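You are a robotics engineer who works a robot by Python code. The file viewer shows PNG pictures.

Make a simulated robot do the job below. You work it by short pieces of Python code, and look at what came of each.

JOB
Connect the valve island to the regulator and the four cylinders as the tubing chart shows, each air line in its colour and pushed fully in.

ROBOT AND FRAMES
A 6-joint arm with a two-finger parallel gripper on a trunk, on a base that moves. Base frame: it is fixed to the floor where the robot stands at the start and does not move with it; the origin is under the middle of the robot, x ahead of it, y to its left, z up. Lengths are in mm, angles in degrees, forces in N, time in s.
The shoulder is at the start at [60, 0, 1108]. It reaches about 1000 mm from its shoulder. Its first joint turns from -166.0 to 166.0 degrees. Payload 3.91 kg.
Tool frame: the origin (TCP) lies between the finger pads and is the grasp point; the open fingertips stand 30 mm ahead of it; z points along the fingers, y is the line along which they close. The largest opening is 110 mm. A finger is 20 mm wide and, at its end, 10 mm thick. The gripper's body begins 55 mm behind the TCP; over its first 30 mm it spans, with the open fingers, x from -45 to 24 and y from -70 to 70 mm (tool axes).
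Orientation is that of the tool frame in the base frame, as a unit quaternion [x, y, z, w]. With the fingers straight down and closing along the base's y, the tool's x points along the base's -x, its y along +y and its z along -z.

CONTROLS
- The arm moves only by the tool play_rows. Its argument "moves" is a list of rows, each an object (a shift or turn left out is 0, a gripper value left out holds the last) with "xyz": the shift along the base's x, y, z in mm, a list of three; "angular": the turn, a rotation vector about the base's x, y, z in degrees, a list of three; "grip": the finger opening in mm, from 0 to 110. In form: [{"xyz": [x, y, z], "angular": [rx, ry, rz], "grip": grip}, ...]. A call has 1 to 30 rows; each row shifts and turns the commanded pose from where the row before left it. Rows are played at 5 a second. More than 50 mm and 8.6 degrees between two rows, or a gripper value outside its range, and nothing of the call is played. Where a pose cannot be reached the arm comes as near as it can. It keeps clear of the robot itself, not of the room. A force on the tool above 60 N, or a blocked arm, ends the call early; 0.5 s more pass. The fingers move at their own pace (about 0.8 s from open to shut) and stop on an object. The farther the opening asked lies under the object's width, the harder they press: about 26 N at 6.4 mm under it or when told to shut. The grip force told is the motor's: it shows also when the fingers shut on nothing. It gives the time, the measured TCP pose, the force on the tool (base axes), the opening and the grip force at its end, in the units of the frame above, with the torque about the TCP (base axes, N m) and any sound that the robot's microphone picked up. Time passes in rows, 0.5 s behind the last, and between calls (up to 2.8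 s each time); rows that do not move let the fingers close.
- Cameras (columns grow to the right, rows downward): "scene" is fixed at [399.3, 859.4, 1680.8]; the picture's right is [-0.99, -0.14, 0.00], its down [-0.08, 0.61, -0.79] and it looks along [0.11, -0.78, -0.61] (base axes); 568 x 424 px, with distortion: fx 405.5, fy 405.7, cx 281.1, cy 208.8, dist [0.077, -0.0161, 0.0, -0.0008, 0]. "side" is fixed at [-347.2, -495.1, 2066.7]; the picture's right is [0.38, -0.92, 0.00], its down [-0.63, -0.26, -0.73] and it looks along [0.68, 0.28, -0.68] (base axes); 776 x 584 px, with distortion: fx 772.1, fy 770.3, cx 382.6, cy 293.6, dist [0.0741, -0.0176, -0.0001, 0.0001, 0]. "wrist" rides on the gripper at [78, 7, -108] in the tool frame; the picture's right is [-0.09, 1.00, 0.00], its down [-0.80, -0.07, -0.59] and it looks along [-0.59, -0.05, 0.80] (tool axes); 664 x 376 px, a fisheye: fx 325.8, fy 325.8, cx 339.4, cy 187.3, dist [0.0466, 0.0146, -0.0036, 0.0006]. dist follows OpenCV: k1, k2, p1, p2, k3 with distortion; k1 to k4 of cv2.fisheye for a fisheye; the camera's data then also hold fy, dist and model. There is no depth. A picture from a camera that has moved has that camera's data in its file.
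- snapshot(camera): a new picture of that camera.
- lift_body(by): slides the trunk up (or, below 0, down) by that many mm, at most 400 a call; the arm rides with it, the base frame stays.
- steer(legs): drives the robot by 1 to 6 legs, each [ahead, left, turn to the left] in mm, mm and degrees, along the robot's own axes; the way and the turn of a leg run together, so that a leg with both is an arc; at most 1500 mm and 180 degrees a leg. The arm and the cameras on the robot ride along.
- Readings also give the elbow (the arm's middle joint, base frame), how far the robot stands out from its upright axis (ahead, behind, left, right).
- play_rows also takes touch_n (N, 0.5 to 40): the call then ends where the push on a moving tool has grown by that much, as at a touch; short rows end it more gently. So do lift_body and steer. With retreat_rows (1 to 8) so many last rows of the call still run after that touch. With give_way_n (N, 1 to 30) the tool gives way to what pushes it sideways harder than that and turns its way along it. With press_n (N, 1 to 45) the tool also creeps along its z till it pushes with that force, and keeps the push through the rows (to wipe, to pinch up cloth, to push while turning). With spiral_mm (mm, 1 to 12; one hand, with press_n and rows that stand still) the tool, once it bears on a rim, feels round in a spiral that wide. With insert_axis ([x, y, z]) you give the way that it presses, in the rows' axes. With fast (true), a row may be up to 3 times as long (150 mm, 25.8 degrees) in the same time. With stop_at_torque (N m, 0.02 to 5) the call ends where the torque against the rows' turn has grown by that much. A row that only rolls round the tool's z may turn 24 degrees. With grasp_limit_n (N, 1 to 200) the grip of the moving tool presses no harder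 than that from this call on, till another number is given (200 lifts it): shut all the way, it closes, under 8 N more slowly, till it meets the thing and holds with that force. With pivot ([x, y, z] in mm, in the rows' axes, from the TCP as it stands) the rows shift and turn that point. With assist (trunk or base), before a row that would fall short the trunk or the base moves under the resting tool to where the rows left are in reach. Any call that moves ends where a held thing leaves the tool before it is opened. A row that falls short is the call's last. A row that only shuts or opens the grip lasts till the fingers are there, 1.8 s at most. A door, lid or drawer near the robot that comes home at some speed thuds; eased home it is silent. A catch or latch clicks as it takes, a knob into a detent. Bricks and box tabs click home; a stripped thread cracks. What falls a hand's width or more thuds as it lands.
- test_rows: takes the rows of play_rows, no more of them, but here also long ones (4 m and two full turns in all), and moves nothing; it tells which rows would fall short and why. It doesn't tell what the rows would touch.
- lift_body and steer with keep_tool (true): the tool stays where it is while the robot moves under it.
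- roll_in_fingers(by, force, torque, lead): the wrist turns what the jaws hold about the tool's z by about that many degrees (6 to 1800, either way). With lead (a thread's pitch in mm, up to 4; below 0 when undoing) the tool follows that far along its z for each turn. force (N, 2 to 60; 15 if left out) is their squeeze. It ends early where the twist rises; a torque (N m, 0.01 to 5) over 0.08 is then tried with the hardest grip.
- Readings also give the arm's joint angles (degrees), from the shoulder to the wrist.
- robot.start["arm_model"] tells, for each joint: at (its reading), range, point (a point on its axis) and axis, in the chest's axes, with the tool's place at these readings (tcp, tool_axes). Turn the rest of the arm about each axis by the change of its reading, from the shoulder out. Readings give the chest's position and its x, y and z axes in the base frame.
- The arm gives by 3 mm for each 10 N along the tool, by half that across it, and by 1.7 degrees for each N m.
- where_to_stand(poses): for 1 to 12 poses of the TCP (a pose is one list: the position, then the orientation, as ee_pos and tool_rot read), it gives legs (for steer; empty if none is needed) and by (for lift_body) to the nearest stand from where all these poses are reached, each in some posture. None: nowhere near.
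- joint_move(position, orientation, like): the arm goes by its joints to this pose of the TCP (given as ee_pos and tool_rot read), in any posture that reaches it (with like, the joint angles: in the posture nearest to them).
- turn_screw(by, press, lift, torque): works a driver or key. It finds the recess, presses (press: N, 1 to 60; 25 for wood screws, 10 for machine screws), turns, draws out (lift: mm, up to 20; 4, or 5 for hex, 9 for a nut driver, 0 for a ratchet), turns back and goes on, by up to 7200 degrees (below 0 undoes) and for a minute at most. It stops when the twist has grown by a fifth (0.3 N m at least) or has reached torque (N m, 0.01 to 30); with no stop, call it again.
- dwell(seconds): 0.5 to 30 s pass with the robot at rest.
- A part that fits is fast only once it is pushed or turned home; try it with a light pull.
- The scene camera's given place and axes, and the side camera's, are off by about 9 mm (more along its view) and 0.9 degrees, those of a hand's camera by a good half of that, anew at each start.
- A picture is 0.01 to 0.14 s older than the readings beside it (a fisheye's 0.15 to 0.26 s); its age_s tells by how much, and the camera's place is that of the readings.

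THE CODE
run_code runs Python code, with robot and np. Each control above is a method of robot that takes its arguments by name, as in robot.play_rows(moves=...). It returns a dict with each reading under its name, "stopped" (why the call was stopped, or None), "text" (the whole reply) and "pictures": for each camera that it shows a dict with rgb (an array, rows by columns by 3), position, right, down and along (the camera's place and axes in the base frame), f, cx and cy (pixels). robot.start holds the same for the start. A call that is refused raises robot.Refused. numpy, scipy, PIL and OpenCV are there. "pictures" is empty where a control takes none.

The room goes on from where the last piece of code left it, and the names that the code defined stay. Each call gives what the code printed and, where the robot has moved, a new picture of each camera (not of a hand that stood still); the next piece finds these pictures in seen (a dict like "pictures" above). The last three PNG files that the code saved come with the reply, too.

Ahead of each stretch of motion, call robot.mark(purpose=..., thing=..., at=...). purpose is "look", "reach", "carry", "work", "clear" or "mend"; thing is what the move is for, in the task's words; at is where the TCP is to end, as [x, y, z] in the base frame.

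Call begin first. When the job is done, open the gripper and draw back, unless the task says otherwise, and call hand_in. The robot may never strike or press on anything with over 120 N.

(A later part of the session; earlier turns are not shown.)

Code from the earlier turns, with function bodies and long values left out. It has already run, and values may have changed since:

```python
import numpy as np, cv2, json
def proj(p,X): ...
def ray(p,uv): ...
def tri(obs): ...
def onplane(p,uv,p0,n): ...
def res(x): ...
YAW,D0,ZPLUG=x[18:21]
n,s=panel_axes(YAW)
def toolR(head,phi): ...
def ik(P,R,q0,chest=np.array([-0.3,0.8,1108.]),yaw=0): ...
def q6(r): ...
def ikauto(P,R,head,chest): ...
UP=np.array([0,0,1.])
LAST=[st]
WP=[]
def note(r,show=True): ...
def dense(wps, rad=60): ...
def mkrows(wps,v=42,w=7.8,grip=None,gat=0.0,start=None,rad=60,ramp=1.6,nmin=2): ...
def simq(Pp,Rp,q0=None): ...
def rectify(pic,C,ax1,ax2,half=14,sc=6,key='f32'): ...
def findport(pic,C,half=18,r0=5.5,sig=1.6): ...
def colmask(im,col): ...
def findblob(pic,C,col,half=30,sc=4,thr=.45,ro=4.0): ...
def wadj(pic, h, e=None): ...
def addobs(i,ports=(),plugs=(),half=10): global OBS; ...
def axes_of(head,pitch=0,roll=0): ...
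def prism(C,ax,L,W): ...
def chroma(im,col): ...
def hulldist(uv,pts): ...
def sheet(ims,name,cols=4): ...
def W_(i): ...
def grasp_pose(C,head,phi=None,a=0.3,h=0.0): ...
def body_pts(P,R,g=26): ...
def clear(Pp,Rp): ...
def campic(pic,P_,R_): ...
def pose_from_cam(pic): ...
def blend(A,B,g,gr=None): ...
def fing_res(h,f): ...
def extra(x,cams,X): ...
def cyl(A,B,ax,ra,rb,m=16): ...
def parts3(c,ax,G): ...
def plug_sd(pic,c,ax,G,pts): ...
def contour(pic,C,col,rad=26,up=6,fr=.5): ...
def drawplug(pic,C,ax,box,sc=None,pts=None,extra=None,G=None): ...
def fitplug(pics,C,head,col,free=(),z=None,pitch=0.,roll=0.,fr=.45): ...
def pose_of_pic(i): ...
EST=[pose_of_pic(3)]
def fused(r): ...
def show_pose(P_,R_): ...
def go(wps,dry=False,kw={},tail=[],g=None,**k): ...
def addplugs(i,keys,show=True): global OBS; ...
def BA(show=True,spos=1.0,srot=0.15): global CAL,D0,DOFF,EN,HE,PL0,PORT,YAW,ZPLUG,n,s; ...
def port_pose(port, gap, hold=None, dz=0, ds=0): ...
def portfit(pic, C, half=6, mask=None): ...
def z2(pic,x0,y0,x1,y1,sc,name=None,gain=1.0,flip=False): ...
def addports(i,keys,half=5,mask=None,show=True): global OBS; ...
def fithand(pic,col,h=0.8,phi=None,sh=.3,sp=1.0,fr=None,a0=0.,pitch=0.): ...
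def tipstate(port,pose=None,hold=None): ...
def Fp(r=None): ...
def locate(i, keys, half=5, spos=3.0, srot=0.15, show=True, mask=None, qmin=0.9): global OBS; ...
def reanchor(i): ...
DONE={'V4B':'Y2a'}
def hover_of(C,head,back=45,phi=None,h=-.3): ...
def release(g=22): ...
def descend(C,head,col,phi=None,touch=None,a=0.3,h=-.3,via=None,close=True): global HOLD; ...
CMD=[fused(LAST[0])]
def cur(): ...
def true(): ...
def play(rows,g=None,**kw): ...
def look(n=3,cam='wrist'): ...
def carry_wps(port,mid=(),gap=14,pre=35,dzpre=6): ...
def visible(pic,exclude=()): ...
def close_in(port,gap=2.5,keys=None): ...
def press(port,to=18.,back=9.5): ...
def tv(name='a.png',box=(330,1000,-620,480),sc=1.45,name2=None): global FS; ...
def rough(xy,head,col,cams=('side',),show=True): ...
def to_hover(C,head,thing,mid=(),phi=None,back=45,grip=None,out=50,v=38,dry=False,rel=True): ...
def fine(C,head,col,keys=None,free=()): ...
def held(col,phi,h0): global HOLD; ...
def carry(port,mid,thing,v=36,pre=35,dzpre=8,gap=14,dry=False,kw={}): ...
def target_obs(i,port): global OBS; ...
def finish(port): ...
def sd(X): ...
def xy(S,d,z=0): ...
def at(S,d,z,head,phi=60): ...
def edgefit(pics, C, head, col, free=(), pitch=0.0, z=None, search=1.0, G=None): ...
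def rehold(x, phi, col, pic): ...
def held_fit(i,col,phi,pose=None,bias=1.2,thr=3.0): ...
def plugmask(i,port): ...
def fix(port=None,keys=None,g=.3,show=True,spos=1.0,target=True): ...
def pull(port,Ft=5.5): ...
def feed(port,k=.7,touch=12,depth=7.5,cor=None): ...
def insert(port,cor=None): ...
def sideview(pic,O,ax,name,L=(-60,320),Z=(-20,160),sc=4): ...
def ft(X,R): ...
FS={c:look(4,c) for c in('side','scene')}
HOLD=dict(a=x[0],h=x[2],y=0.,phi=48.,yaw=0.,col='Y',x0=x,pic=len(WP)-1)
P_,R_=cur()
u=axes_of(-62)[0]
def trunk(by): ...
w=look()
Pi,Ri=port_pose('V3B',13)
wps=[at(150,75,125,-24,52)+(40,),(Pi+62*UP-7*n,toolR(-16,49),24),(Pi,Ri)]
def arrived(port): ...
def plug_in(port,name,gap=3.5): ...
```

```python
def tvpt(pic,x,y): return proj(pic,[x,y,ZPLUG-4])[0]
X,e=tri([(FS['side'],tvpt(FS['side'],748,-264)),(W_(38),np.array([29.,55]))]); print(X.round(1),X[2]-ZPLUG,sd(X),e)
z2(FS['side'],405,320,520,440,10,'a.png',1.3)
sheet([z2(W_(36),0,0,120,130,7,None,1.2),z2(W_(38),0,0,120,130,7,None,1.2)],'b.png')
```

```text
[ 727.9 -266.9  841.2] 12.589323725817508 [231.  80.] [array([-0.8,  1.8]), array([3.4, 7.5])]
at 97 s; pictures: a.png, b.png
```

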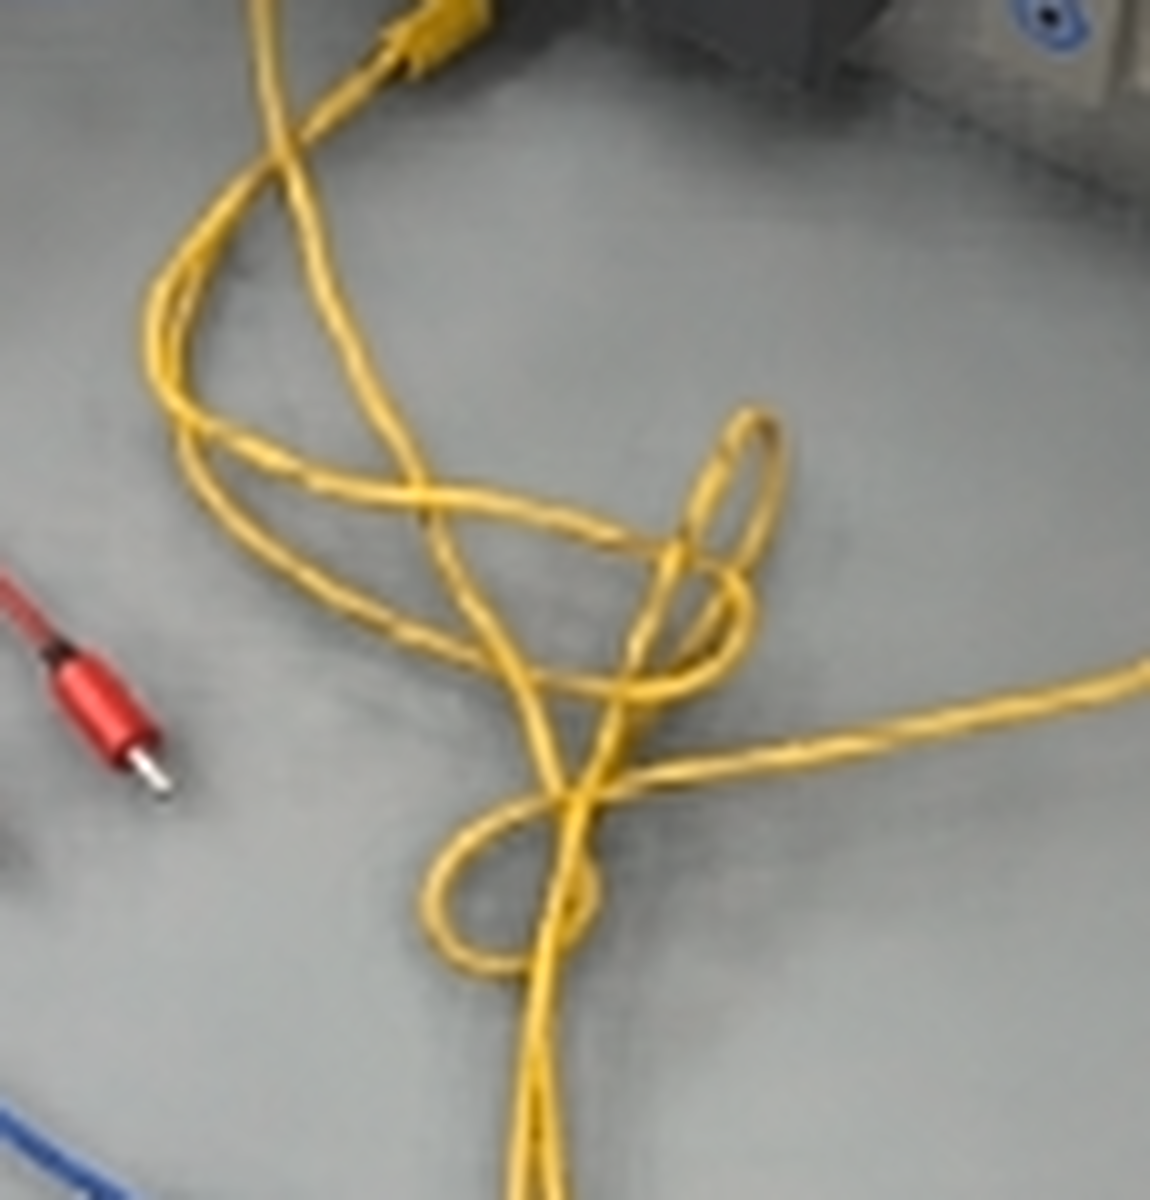

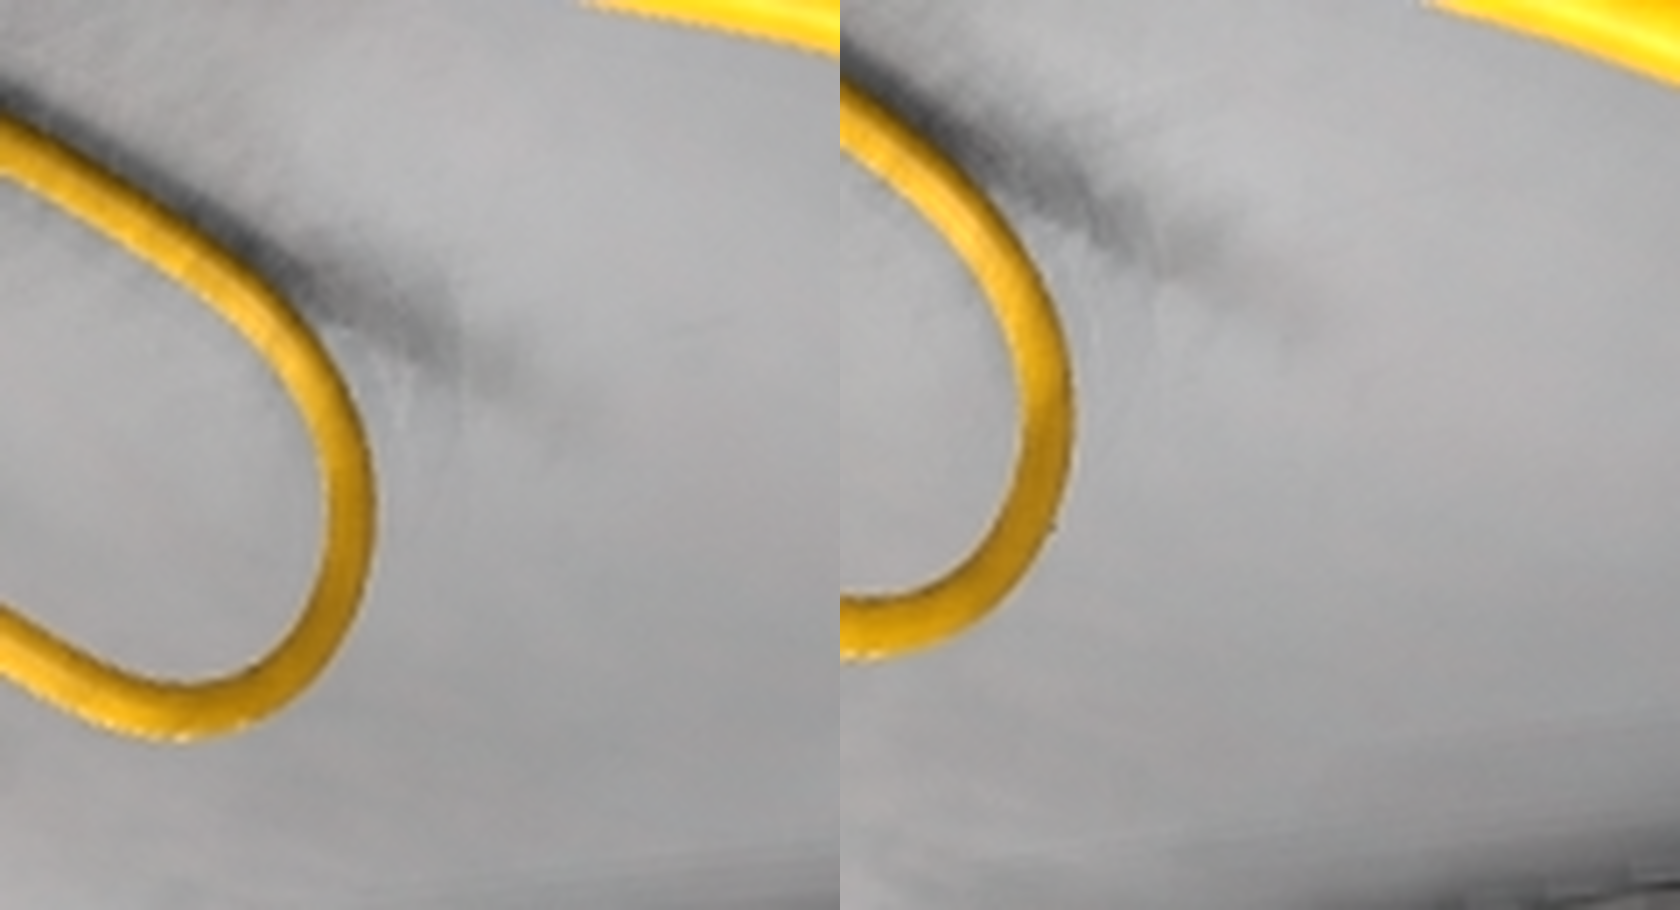

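```python
import inspect
names=[k for k,v in globals().items() if callable(v) and getattr(v,'__module__',None)==globals().get('__name__') ]
print(names)
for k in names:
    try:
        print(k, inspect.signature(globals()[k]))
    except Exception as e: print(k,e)
print(cur(), true(), DONE, HOLD.keys())
```

```text
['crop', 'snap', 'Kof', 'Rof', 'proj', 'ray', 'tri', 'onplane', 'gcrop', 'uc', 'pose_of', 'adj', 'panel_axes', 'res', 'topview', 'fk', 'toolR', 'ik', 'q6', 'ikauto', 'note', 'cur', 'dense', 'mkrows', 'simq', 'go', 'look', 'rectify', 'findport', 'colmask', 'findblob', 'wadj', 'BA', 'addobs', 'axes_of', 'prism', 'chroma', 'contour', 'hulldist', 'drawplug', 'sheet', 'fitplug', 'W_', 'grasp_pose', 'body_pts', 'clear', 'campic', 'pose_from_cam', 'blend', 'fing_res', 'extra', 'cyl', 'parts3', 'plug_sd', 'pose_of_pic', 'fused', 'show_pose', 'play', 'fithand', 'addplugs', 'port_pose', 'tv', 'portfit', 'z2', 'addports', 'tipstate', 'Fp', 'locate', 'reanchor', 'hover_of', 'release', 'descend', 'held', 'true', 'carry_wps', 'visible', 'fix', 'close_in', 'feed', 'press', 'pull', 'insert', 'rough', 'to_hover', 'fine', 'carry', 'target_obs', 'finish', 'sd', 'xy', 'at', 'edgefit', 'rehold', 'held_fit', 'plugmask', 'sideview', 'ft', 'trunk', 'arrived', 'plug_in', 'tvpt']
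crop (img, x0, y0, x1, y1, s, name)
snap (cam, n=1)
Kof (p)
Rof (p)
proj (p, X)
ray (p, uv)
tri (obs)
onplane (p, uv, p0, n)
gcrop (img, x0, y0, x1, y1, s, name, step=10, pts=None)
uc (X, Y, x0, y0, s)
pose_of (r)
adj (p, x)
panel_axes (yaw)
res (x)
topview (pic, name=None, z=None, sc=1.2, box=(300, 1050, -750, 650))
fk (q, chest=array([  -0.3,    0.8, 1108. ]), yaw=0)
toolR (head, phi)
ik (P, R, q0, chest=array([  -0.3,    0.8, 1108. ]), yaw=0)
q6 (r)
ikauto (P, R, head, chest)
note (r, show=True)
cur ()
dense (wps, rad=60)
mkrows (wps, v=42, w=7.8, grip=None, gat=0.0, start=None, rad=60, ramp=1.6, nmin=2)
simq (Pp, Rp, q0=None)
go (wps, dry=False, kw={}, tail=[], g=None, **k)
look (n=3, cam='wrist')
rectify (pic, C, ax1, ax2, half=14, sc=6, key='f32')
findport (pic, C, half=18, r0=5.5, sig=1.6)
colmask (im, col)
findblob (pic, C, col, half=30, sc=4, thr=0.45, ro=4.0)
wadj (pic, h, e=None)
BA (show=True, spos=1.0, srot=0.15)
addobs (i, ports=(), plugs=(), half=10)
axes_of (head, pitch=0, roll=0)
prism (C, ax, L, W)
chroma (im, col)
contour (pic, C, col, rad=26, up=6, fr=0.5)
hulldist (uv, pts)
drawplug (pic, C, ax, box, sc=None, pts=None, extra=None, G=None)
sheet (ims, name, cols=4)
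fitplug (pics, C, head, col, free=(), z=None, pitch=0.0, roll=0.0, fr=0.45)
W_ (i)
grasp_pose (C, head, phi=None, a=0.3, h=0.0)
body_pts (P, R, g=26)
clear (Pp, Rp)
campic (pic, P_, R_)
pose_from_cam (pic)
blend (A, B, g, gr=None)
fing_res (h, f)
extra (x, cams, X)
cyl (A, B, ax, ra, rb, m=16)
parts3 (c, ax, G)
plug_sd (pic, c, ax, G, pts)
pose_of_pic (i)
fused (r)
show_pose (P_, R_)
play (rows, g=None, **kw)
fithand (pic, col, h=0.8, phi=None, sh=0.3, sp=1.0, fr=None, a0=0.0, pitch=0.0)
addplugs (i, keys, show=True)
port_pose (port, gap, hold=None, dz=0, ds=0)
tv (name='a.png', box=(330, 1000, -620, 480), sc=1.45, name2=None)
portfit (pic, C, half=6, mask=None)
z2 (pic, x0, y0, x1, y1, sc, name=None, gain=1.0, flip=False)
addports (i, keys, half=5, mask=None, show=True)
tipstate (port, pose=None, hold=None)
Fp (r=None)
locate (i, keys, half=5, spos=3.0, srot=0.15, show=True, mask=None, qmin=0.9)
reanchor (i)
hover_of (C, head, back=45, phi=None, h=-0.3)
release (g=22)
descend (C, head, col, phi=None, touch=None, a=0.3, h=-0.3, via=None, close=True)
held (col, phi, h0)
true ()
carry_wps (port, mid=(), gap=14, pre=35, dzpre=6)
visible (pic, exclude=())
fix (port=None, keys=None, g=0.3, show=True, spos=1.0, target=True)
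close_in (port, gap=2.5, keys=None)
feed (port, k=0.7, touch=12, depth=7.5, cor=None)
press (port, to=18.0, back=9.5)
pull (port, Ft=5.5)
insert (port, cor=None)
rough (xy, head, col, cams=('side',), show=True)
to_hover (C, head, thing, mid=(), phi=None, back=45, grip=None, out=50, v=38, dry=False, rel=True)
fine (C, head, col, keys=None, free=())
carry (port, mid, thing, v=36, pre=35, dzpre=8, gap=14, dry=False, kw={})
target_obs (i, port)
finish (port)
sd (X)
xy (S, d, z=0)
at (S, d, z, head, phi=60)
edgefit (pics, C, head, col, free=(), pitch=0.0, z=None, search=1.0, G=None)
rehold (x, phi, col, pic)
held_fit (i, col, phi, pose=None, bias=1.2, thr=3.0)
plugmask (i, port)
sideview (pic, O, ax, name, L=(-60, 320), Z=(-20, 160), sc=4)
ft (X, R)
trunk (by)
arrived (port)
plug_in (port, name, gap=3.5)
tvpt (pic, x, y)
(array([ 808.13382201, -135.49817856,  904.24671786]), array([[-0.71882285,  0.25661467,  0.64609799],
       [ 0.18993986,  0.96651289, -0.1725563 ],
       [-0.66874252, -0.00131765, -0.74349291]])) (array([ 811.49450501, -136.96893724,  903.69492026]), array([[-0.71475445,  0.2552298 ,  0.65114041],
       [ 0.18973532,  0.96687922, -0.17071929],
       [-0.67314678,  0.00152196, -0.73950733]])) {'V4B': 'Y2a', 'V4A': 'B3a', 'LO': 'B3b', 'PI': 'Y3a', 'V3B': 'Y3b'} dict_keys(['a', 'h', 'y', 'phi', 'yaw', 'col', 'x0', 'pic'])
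at 97 s; pictures: none, as the robot has not moved
```

```python
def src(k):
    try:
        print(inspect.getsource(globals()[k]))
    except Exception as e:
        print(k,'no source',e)
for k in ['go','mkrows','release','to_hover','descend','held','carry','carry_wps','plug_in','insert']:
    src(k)
```

```text
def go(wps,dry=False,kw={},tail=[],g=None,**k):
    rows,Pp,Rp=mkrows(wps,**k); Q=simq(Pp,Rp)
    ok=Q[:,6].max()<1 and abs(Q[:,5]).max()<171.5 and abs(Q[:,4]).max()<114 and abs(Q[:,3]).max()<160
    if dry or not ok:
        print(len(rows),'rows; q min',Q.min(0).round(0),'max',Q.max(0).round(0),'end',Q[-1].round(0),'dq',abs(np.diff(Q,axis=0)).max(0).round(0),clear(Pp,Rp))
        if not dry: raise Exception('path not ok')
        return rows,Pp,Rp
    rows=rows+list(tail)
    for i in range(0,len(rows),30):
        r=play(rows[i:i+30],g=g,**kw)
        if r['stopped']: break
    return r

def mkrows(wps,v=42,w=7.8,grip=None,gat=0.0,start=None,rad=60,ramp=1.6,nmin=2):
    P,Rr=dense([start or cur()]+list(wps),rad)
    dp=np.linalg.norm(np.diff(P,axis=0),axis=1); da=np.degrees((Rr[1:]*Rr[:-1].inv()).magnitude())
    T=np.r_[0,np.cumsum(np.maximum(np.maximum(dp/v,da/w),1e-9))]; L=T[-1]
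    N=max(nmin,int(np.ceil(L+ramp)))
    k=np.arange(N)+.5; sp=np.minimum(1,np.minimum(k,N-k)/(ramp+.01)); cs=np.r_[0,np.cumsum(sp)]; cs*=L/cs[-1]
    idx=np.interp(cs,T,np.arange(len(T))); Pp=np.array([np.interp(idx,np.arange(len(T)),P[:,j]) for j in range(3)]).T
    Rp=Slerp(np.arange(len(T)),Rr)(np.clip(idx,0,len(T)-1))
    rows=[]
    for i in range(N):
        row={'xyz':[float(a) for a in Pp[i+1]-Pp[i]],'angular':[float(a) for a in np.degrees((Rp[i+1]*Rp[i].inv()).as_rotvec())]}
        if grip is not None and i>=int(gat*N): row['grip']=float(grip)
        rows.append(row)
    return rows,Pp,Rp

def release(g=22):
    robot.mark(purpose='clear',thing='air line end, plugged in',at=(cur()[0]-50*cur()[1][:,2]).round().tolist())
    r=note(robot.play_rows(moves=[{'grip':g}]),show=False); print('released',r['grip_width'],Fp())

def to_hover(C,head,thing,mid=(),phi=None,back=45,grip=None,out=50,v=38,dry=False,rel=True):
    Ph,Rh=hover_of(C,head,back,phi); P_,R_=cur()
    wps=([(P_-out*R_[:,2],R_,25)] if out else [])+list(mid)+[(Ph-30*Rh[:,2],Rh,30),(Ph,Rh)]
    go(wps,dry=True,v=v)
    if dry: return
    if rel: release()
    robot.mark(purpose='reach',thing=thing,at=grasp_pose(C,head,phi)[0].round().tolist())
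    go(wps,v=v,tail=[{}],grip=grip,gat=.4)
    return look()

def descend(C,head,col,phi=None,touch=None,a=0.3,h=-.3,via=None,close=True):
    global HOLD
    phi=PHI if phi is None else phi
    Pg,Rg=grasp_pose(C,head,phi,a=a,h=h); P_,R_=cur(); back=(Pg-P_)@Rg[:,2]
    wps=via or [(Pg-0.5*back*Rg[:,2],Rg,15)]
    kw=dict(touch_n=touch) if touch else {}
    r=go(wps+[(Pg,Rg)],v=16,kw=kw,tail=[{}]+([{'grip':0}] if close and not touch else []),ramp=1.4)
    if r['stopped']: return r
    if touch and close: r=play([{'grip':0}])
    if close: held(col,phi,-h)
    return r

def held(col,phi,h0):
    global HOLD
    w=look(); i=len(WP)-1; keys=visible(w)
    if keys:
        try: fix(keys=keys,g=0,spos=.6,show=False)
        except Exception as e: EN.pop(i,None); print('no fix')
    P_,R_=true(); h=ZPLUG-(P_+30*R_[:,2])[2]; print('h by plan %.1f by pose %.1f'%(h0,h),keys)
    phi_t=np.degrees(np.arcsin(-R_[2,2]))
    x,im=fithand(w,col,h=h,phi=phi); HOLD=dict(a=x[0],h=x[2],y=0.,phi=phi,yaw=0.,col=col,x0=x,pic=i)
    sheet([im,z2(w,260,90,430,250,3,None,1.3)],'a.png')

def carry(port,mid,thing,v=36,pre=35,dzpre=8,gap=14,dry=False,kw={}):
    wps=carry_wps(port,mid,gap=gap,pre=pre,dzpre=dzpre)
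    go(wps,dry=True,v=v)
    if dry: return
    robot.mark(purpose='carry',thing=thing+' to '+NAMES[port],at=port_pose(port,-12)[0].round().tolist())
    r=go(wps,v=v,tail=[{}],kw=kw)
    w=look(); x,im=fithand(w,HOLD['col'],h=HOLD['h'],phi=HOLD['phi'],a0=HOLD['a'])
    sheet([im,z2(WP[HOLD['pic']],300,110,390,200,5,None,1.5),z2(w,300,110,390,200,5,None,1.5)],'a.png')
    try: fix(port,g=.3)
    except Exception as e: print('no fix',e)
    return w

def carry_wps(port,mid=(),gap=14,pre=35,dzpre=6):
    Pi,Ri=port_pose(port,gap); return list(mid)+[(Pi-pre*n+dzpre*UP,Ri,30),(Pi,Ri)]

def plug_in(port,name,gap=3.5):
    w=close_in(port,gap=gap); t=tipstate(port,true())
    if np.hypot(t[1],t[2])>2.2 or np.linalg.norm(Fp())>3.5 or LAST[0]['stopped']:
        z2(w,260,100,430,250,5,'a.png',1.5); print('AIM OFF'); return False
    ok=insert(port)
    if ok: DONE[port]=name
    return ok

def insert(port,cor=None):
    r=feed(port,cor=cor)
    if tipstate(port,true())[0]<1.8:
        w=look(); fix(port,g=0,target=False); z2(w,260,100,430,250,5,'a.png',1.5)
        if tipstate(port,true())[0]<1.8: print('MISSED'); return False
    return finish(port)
at 97 s; pictures: none, as the robot has not moved
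```

```python
tv('a.png',(330,1000,-700,480),1.3,'b.png')
```

```text
at 97 s; pictures: a.png, b.png
```

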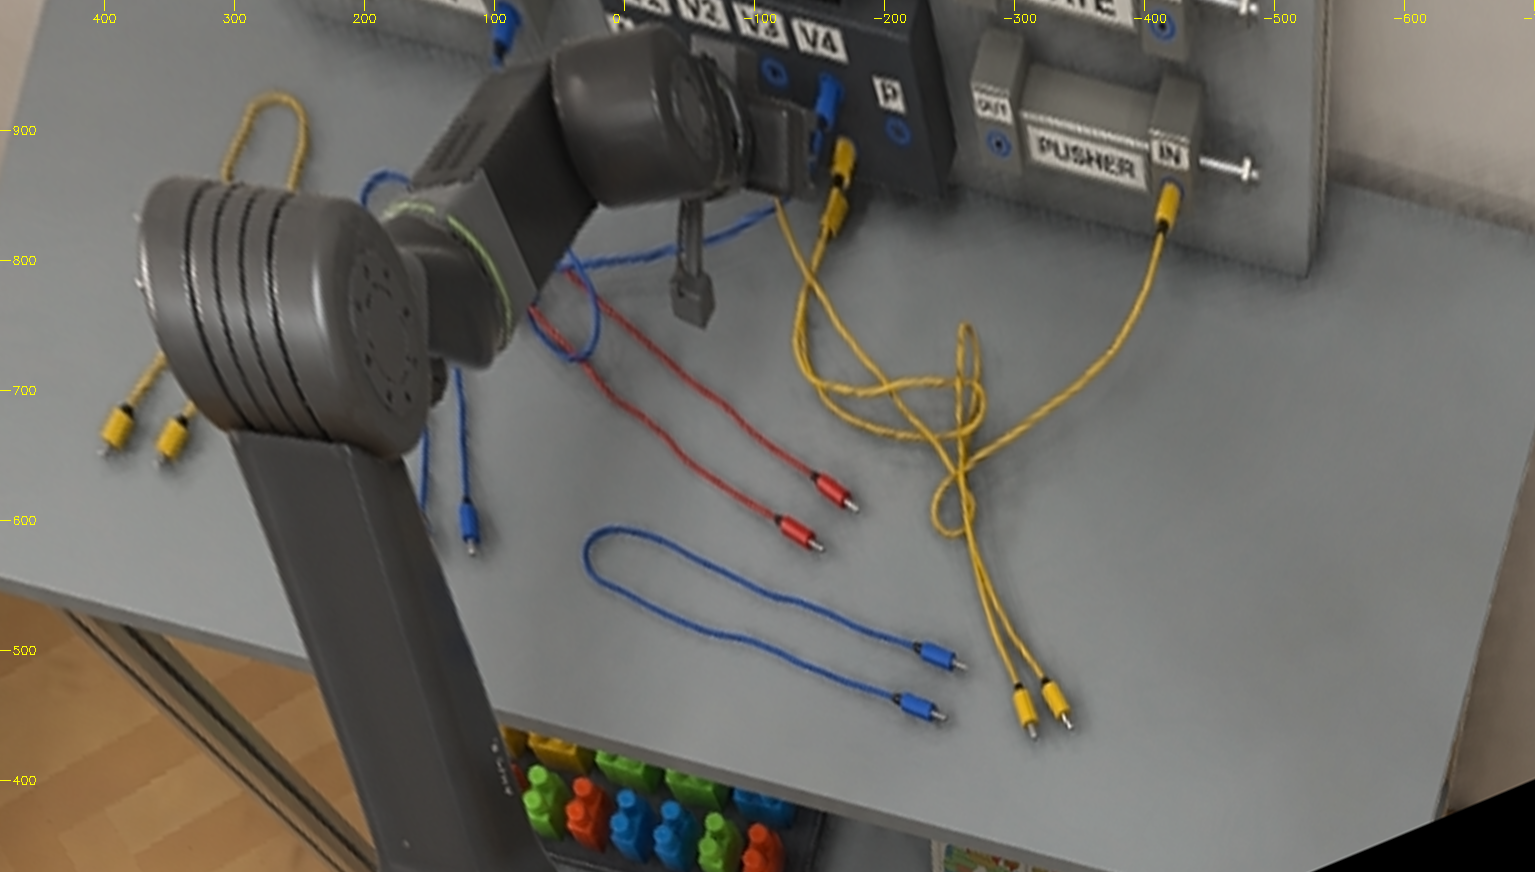

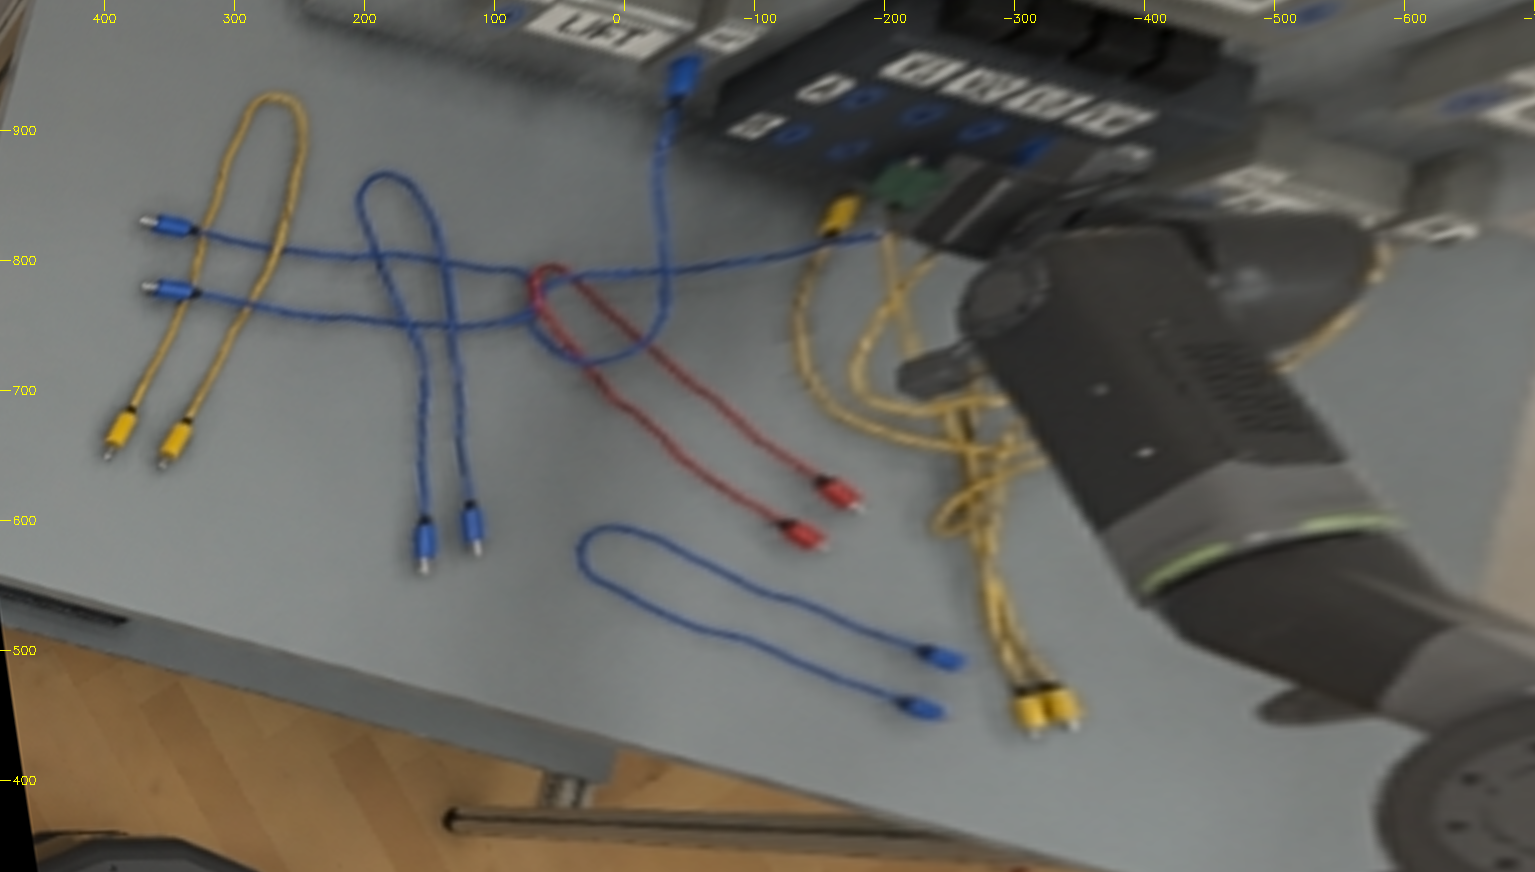

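```python
print(FS.keys() if hasattr(FS,'keys') else type(FS))
ps=look(10,'side'); pc=look(10,'scene')
def zoomxy(pic,x0,x1,y0,y1,sc,name,gain=1.2):
    uv=np.array([tvpt(pic,x,y) for x in (x0,x1) for y in (y0,y1)])
    a=uv.min(0).astype(int); b=uv.max(0).astype(int)
    return z2(pic,max(a[0],0),max(a[1],0),b[0],b[1],sc,name,gain)
zoomxy(ps,560,830,-360,-110,7,'a.png'); 
```

```text
dict_keys(['side', 'scene'])
at 97 s; pictures: a.png
```

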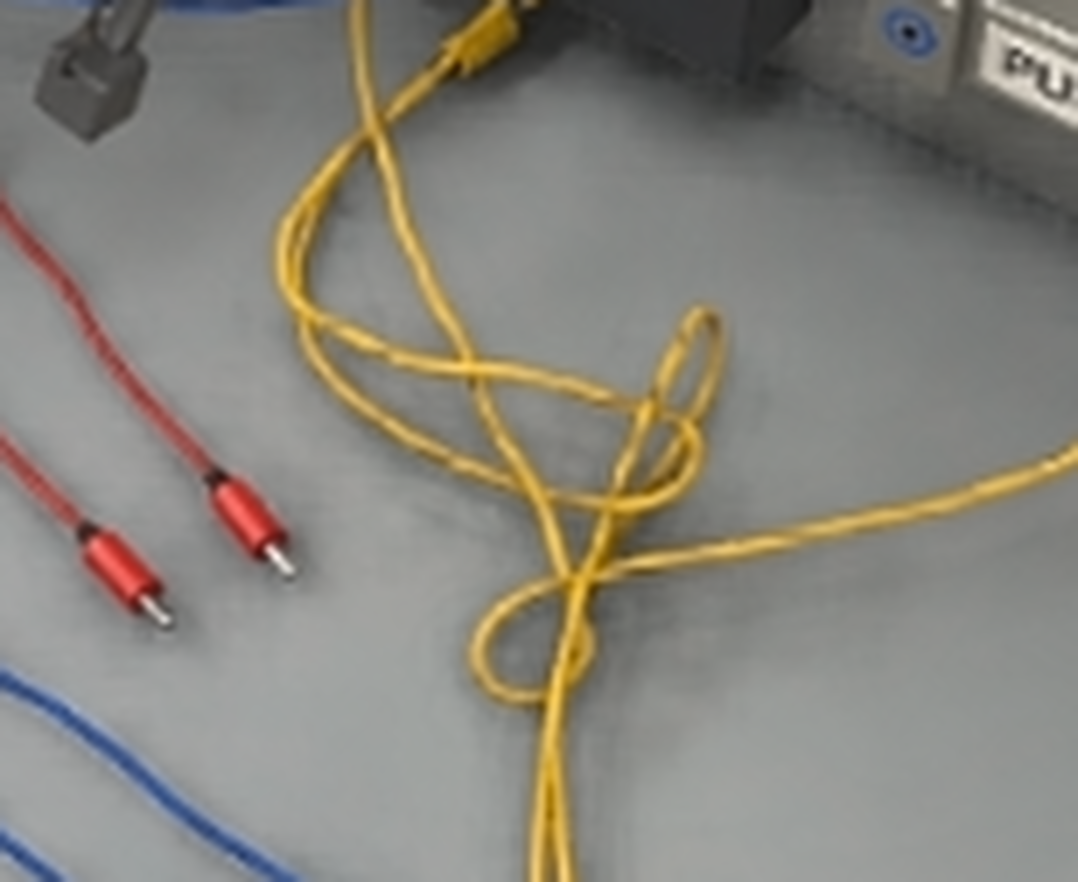

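```python
Q=np.array([716,-266,ZPLUG+18.]); Rb=toolR(-8,60)
P_,R_=cur()
Pb,_=ft(Q,Rb)
print(sd(Q))
wps=[(P_-50*R_[:,2],R_,25), at(125,85,140,-13,54)+(50,), (Pb-95*Rb[:,2],Rb,40),(Pb-55*Rb[:,2],Rb)]
rows,Pp,Rp=go(wps,dry=True,v=38)
for p,r_ in zip(Pp,Rp.as_matrix()):
    f=p+30*r_[:,2]; print(sd(f),round(f[2]-ZPLUG))
Q_=simq(Pp,Rp); print(Q_.round(0))
```

```text
[233.  91.]
9 rows; q min [  8.  33.  71. -13.  23. -24.   0.] max [25. 45. 74. 13. 44. 17.  0.] end [ 25.  37.  72.  13.  42. -24.   0.] dq [4. 4. 3. 6. 6. 8. 0.] clear of face plane 8, lowest 52.6 over table
[83. 16.] 53
[83. 23.] 62
[86. 46.] 87
[103.  66.] 113
[129.  84.] 130
[161. 102.] 127
[193. 117.] 116
[225. 131.] 103
[237. 124.] 76
[237. 119.] 66
[[  8.  45.  71. -13.  23.  17.   0.]
 [  8.  44.  72. -13.  23.  17.   0.]
 [  8.  40.  74. -12.  25.  16.   0.]
 [  9.  36.  74.  -6.  31.   9.   0.]
 [ 12.  34.  72.  -1.  38.   1.   0.]
 [ 16.  33.  73.   4.  41.  -7.   0.]
 [ 20.  33.  73.   8.  43. -14.   0.]
 [ 24.  33.  73.  11.  44. -21.   0.]
 [ 25.  36.  73.  12.  43. -24.   0.]
 [ 25.  37.  72.  13.  42. -24.   0.]]
at 97 s; pictures: none, as the robot has not moved
```

```python
wps=[(P_-58*R_[:,2],R_,25), at(125,85,145,-13,54)+(50,), (Pb-90*Rb[:,2],Rb,40),(Pb-50*Rb[:,2],Rb)]
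release()
robot.mark(purpose='reach',thing='bight of the tangled yellow air line',at=Pb.round().tolist())
go(wps,v=38,tail=[{}],grip=30,gat=.6)
w=look(); z2(w,0,0,664,376,2.2,'a.png',1.2)
ps=look(8,'side'); zoomxy(ps,560,830,-360,-110,6,'b.png');
pc=look(8,'scene'); zoomxy(pc,560,860,-400,-80,8,'c.png');
```

```text
released 21.8 [ 0.6  0.2 -0. ]
t 100.9 pos [675.6, -262.1, 912.4] head -7.9 phi 60.3 roll 0.1 F [-0.5, 0.6, -0.3] T [0.01, -0.02, -0.04] g 29.7 0.0 q [ 25.1  38.2  71.9  12.7  41.9 -24.4] chest [50.5, 39.9, 908.5] STOP None
    ["joints allow a turn about the tool's z of: [190.0, -140.0]"]
   read-cmd (n,s,z) [-0.3  1.8 -3.5] [0.12 0.25 0.07]
pic 39
at 101 s; pictures: scene, wrist, side, a.png, b.png, c.png
```

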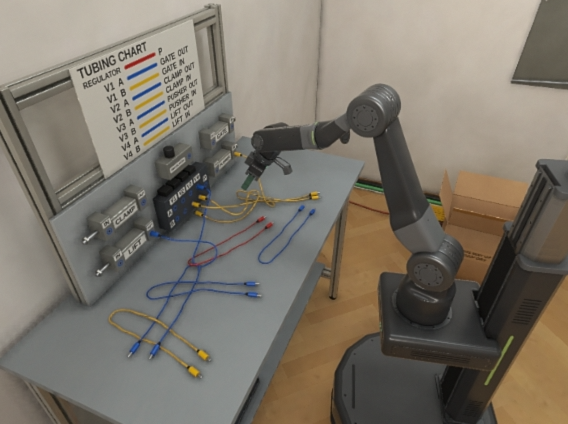

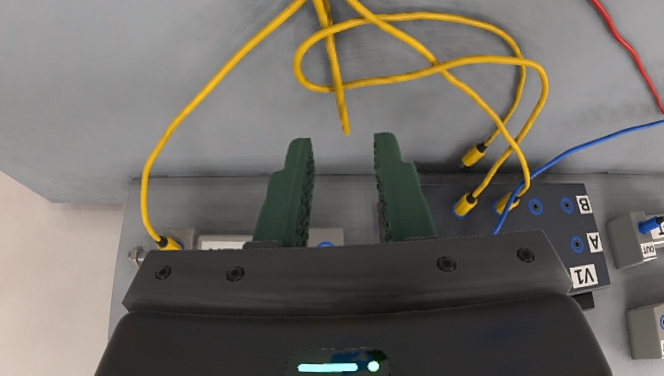

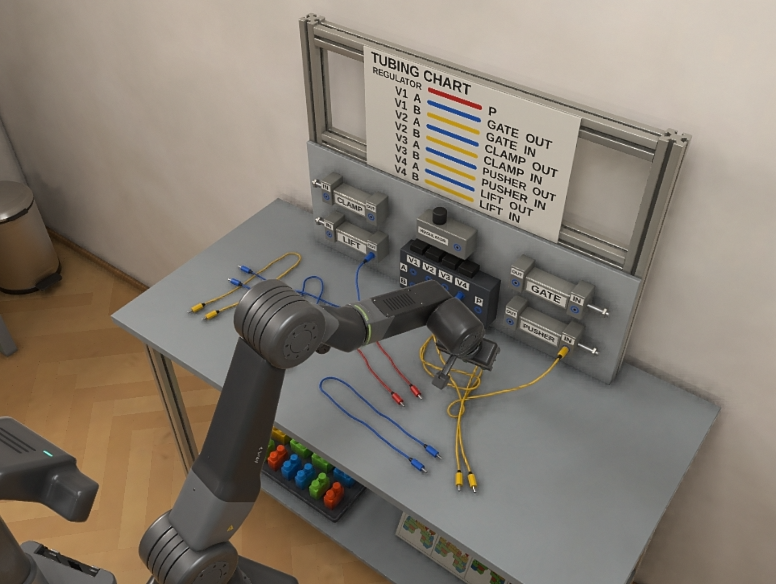

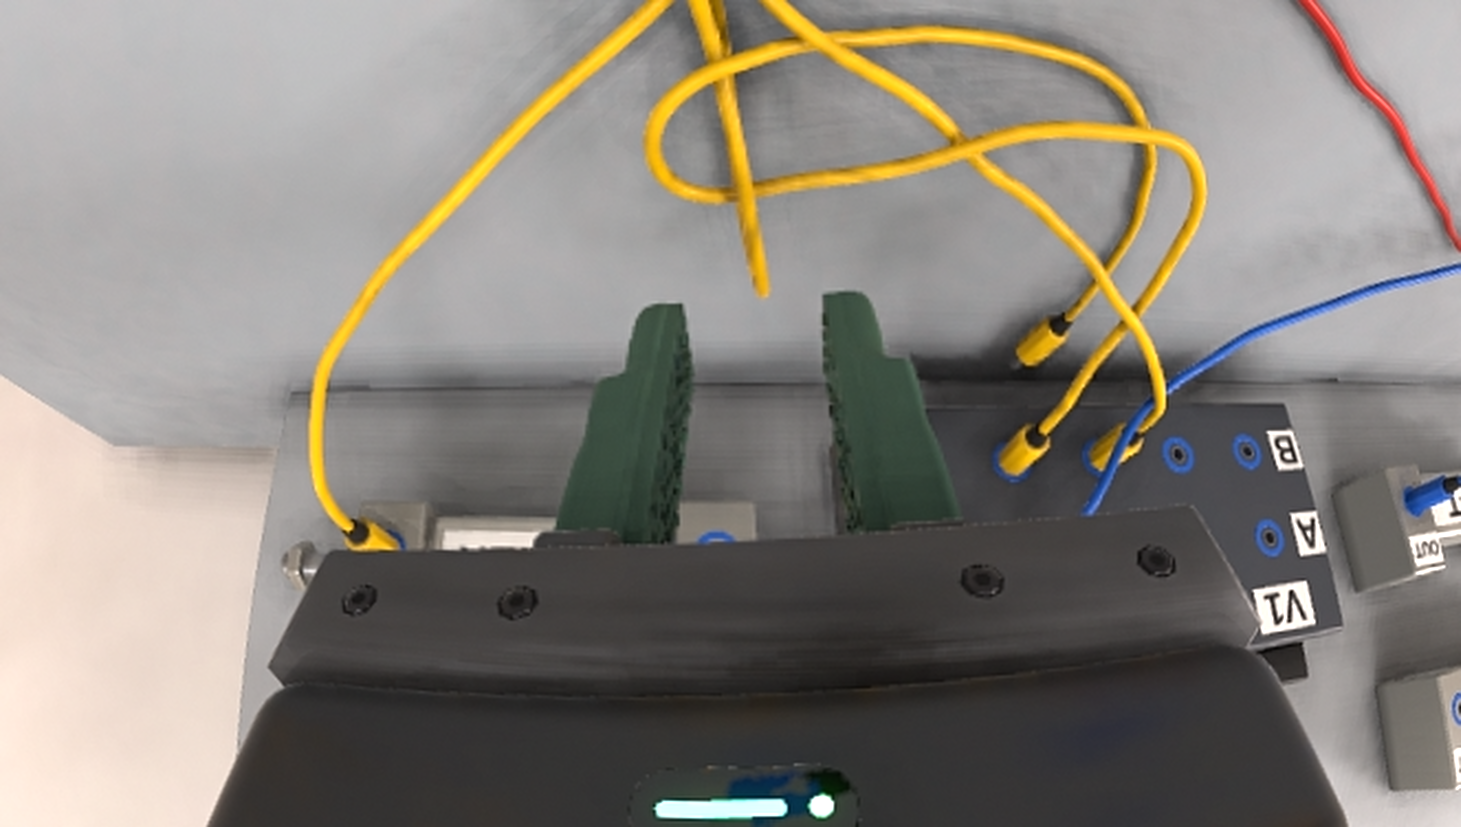

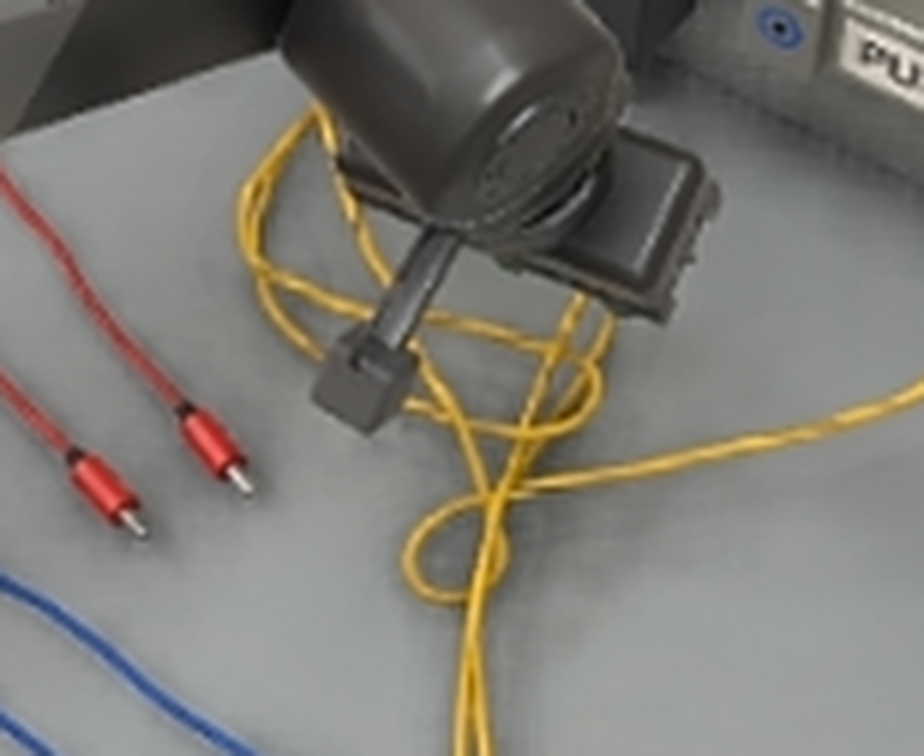

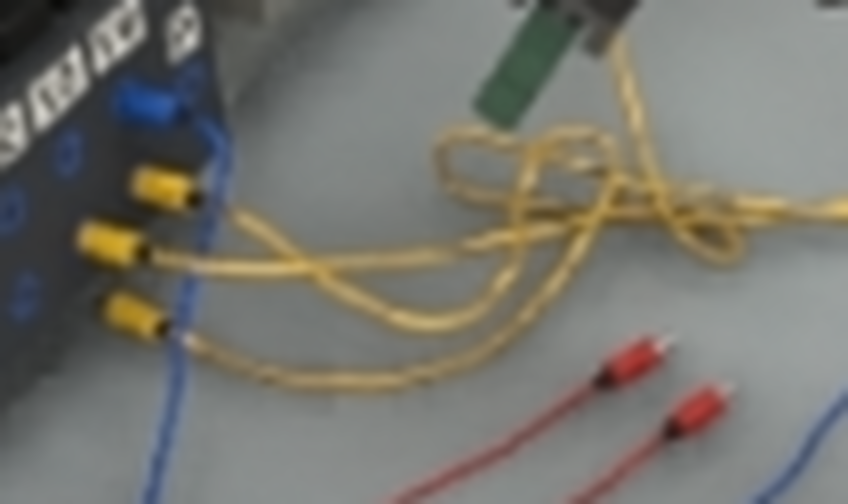

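```python
try:
    fix(keys=['V1A','V1B','V2B'],g=.0)
except Exception as e: print(e)
w=W_(len(WP)-1)
r1=ray(w,(346.5,133)); r2=ray(w,(331,50)); 
r1=np.array(r1).reshape(-1); r2=np.array(r2).reshape(-1)
print(r1,r2)
nn=np.cross(r1[-3:],r2[-3:]); nn/=np.linalg.norm(nn); print(nn)
uv=np.array([tvpt(pc,x,y) for x in (560,860) for y in (-400,-80)]); a0=uv.min(0).astype(int)
for nm,(X,Y) in dict(apex=(440,162),top1=(455,135),top2=(490,137),top3=(530,148),low=(460,195),low2=(500,200)).items():
    p=onplane(pc,(a0[0]+(X+.5)/8-.5,a0[1]+(Y+.5)/8-.5),w['position'],nn)[0]; print(nm,p.round(1),round(p[2]-ZPLUG,1),proj(w,p).round(1))
print(cur()[0]+30*cur()[1][:,2], true()[0]+30*true()[1][:,2])
z2(w,280,0,400,150,7,'a.png',1.1);
```

```text
V1A ds -0.13 dz -3.02 q 0.89;  V1B ds 0.03 dz -2.90 q 0.91;  V2B ds -0.10 dz -2.87 q 0.92;  no port seen
[ 0.82397791 -0.13336264 -0.55070392] [ 0.65577554 -0.13764088 -0.74230279]
[ 0.09171671  0.99048189 -0.10263363]
apex [ 726.1 -268.4  842.7] 14.0 [[344.3 121.1]]
top1 [ 717.5 -265.8  859.9] 31.3 [[346.9 135.4]]
top2 [ 701.4 -264.2  861.7] 33.0 [[344.6 122.6]]
top3 [ 683.5 -262.8  858.6] 29.9 [[340.2  98.7]]
low [ 718.6 -269.6  824.5] -4.1 [[339.2  93.5]]
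low2 [ 700.  -267.8  825. ] -3.6 [[335.8  75.3]]
[ 691.0635597  -262.83917574  889.22239552] [ 690.52425089 -263.79468331  887.06884162]
at 101 s; pictures: a.png
```

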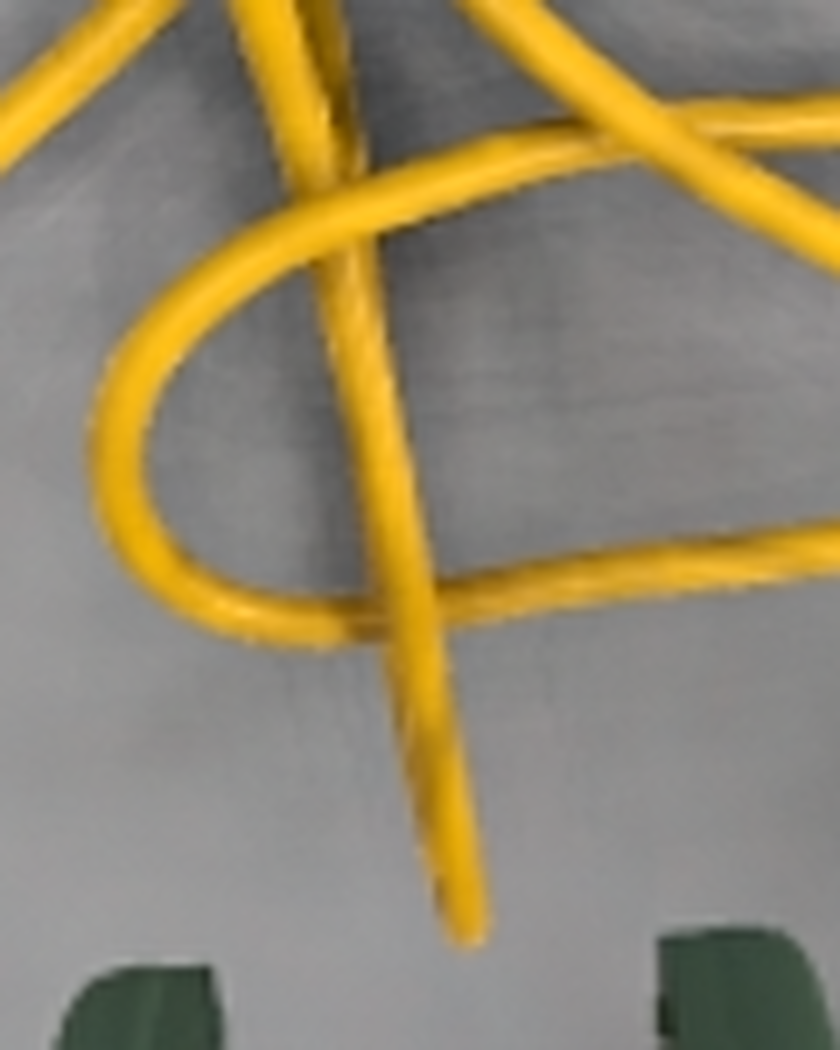

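```python
def fp(x,y,z,head,phi=60): return ft([x,y,ZPLUG+z],toolR(head,phi))
Pg,Rg=fp(717,-265.5,18,-8)
go([(Pg-20*Rg[:,2],Rg,10),(Pg,Rg)],v=16,tail=[{},{'grip':1.5}],ramp=1.4)
w=look(); z2(w,200,0,480,250,4,'a.png',1.2)
wps=[fp(735,-278,80,-8)+(40,),fp(728,-305,190,-10)]
go(wps,dry=True,v=20)
```

```text
t 102.9 pos [700.8, -264.0, 871.9] head -7.9 phi 59.9 roll 0.2 F [1.7, -0.8, 0.8] T [0.0, -0.02, 0.01] g 3.2 26.3 q [ 24.2  43.6  70.   13.5  38.  -24.7] chest [50.6, 39.8, 908.5] STOP None
    ['mean force: [0.32, 0.05, -0.1]', "joints allow a turn about the tool's z of: [190.0, -140.0]"]
   read-cmd (n,s,z) [-1.1  0.9 -0.7] [ 0.21 -0.12  0.1 ]
pic 40
11 rows; q min [ 24.  39.  50.   9.  38. -24.   0.] max [ 27.  44.  70.  13.  63. -19.   0.] end [ 27.  39.  50.   9.  63. -19.   0.] dq [0. 1. 2. 1. 3. 1. 0.] clear of face plane 59, lowest 18.8 over table
at 103 s; pictures: scene, wrist, side, a.png
```

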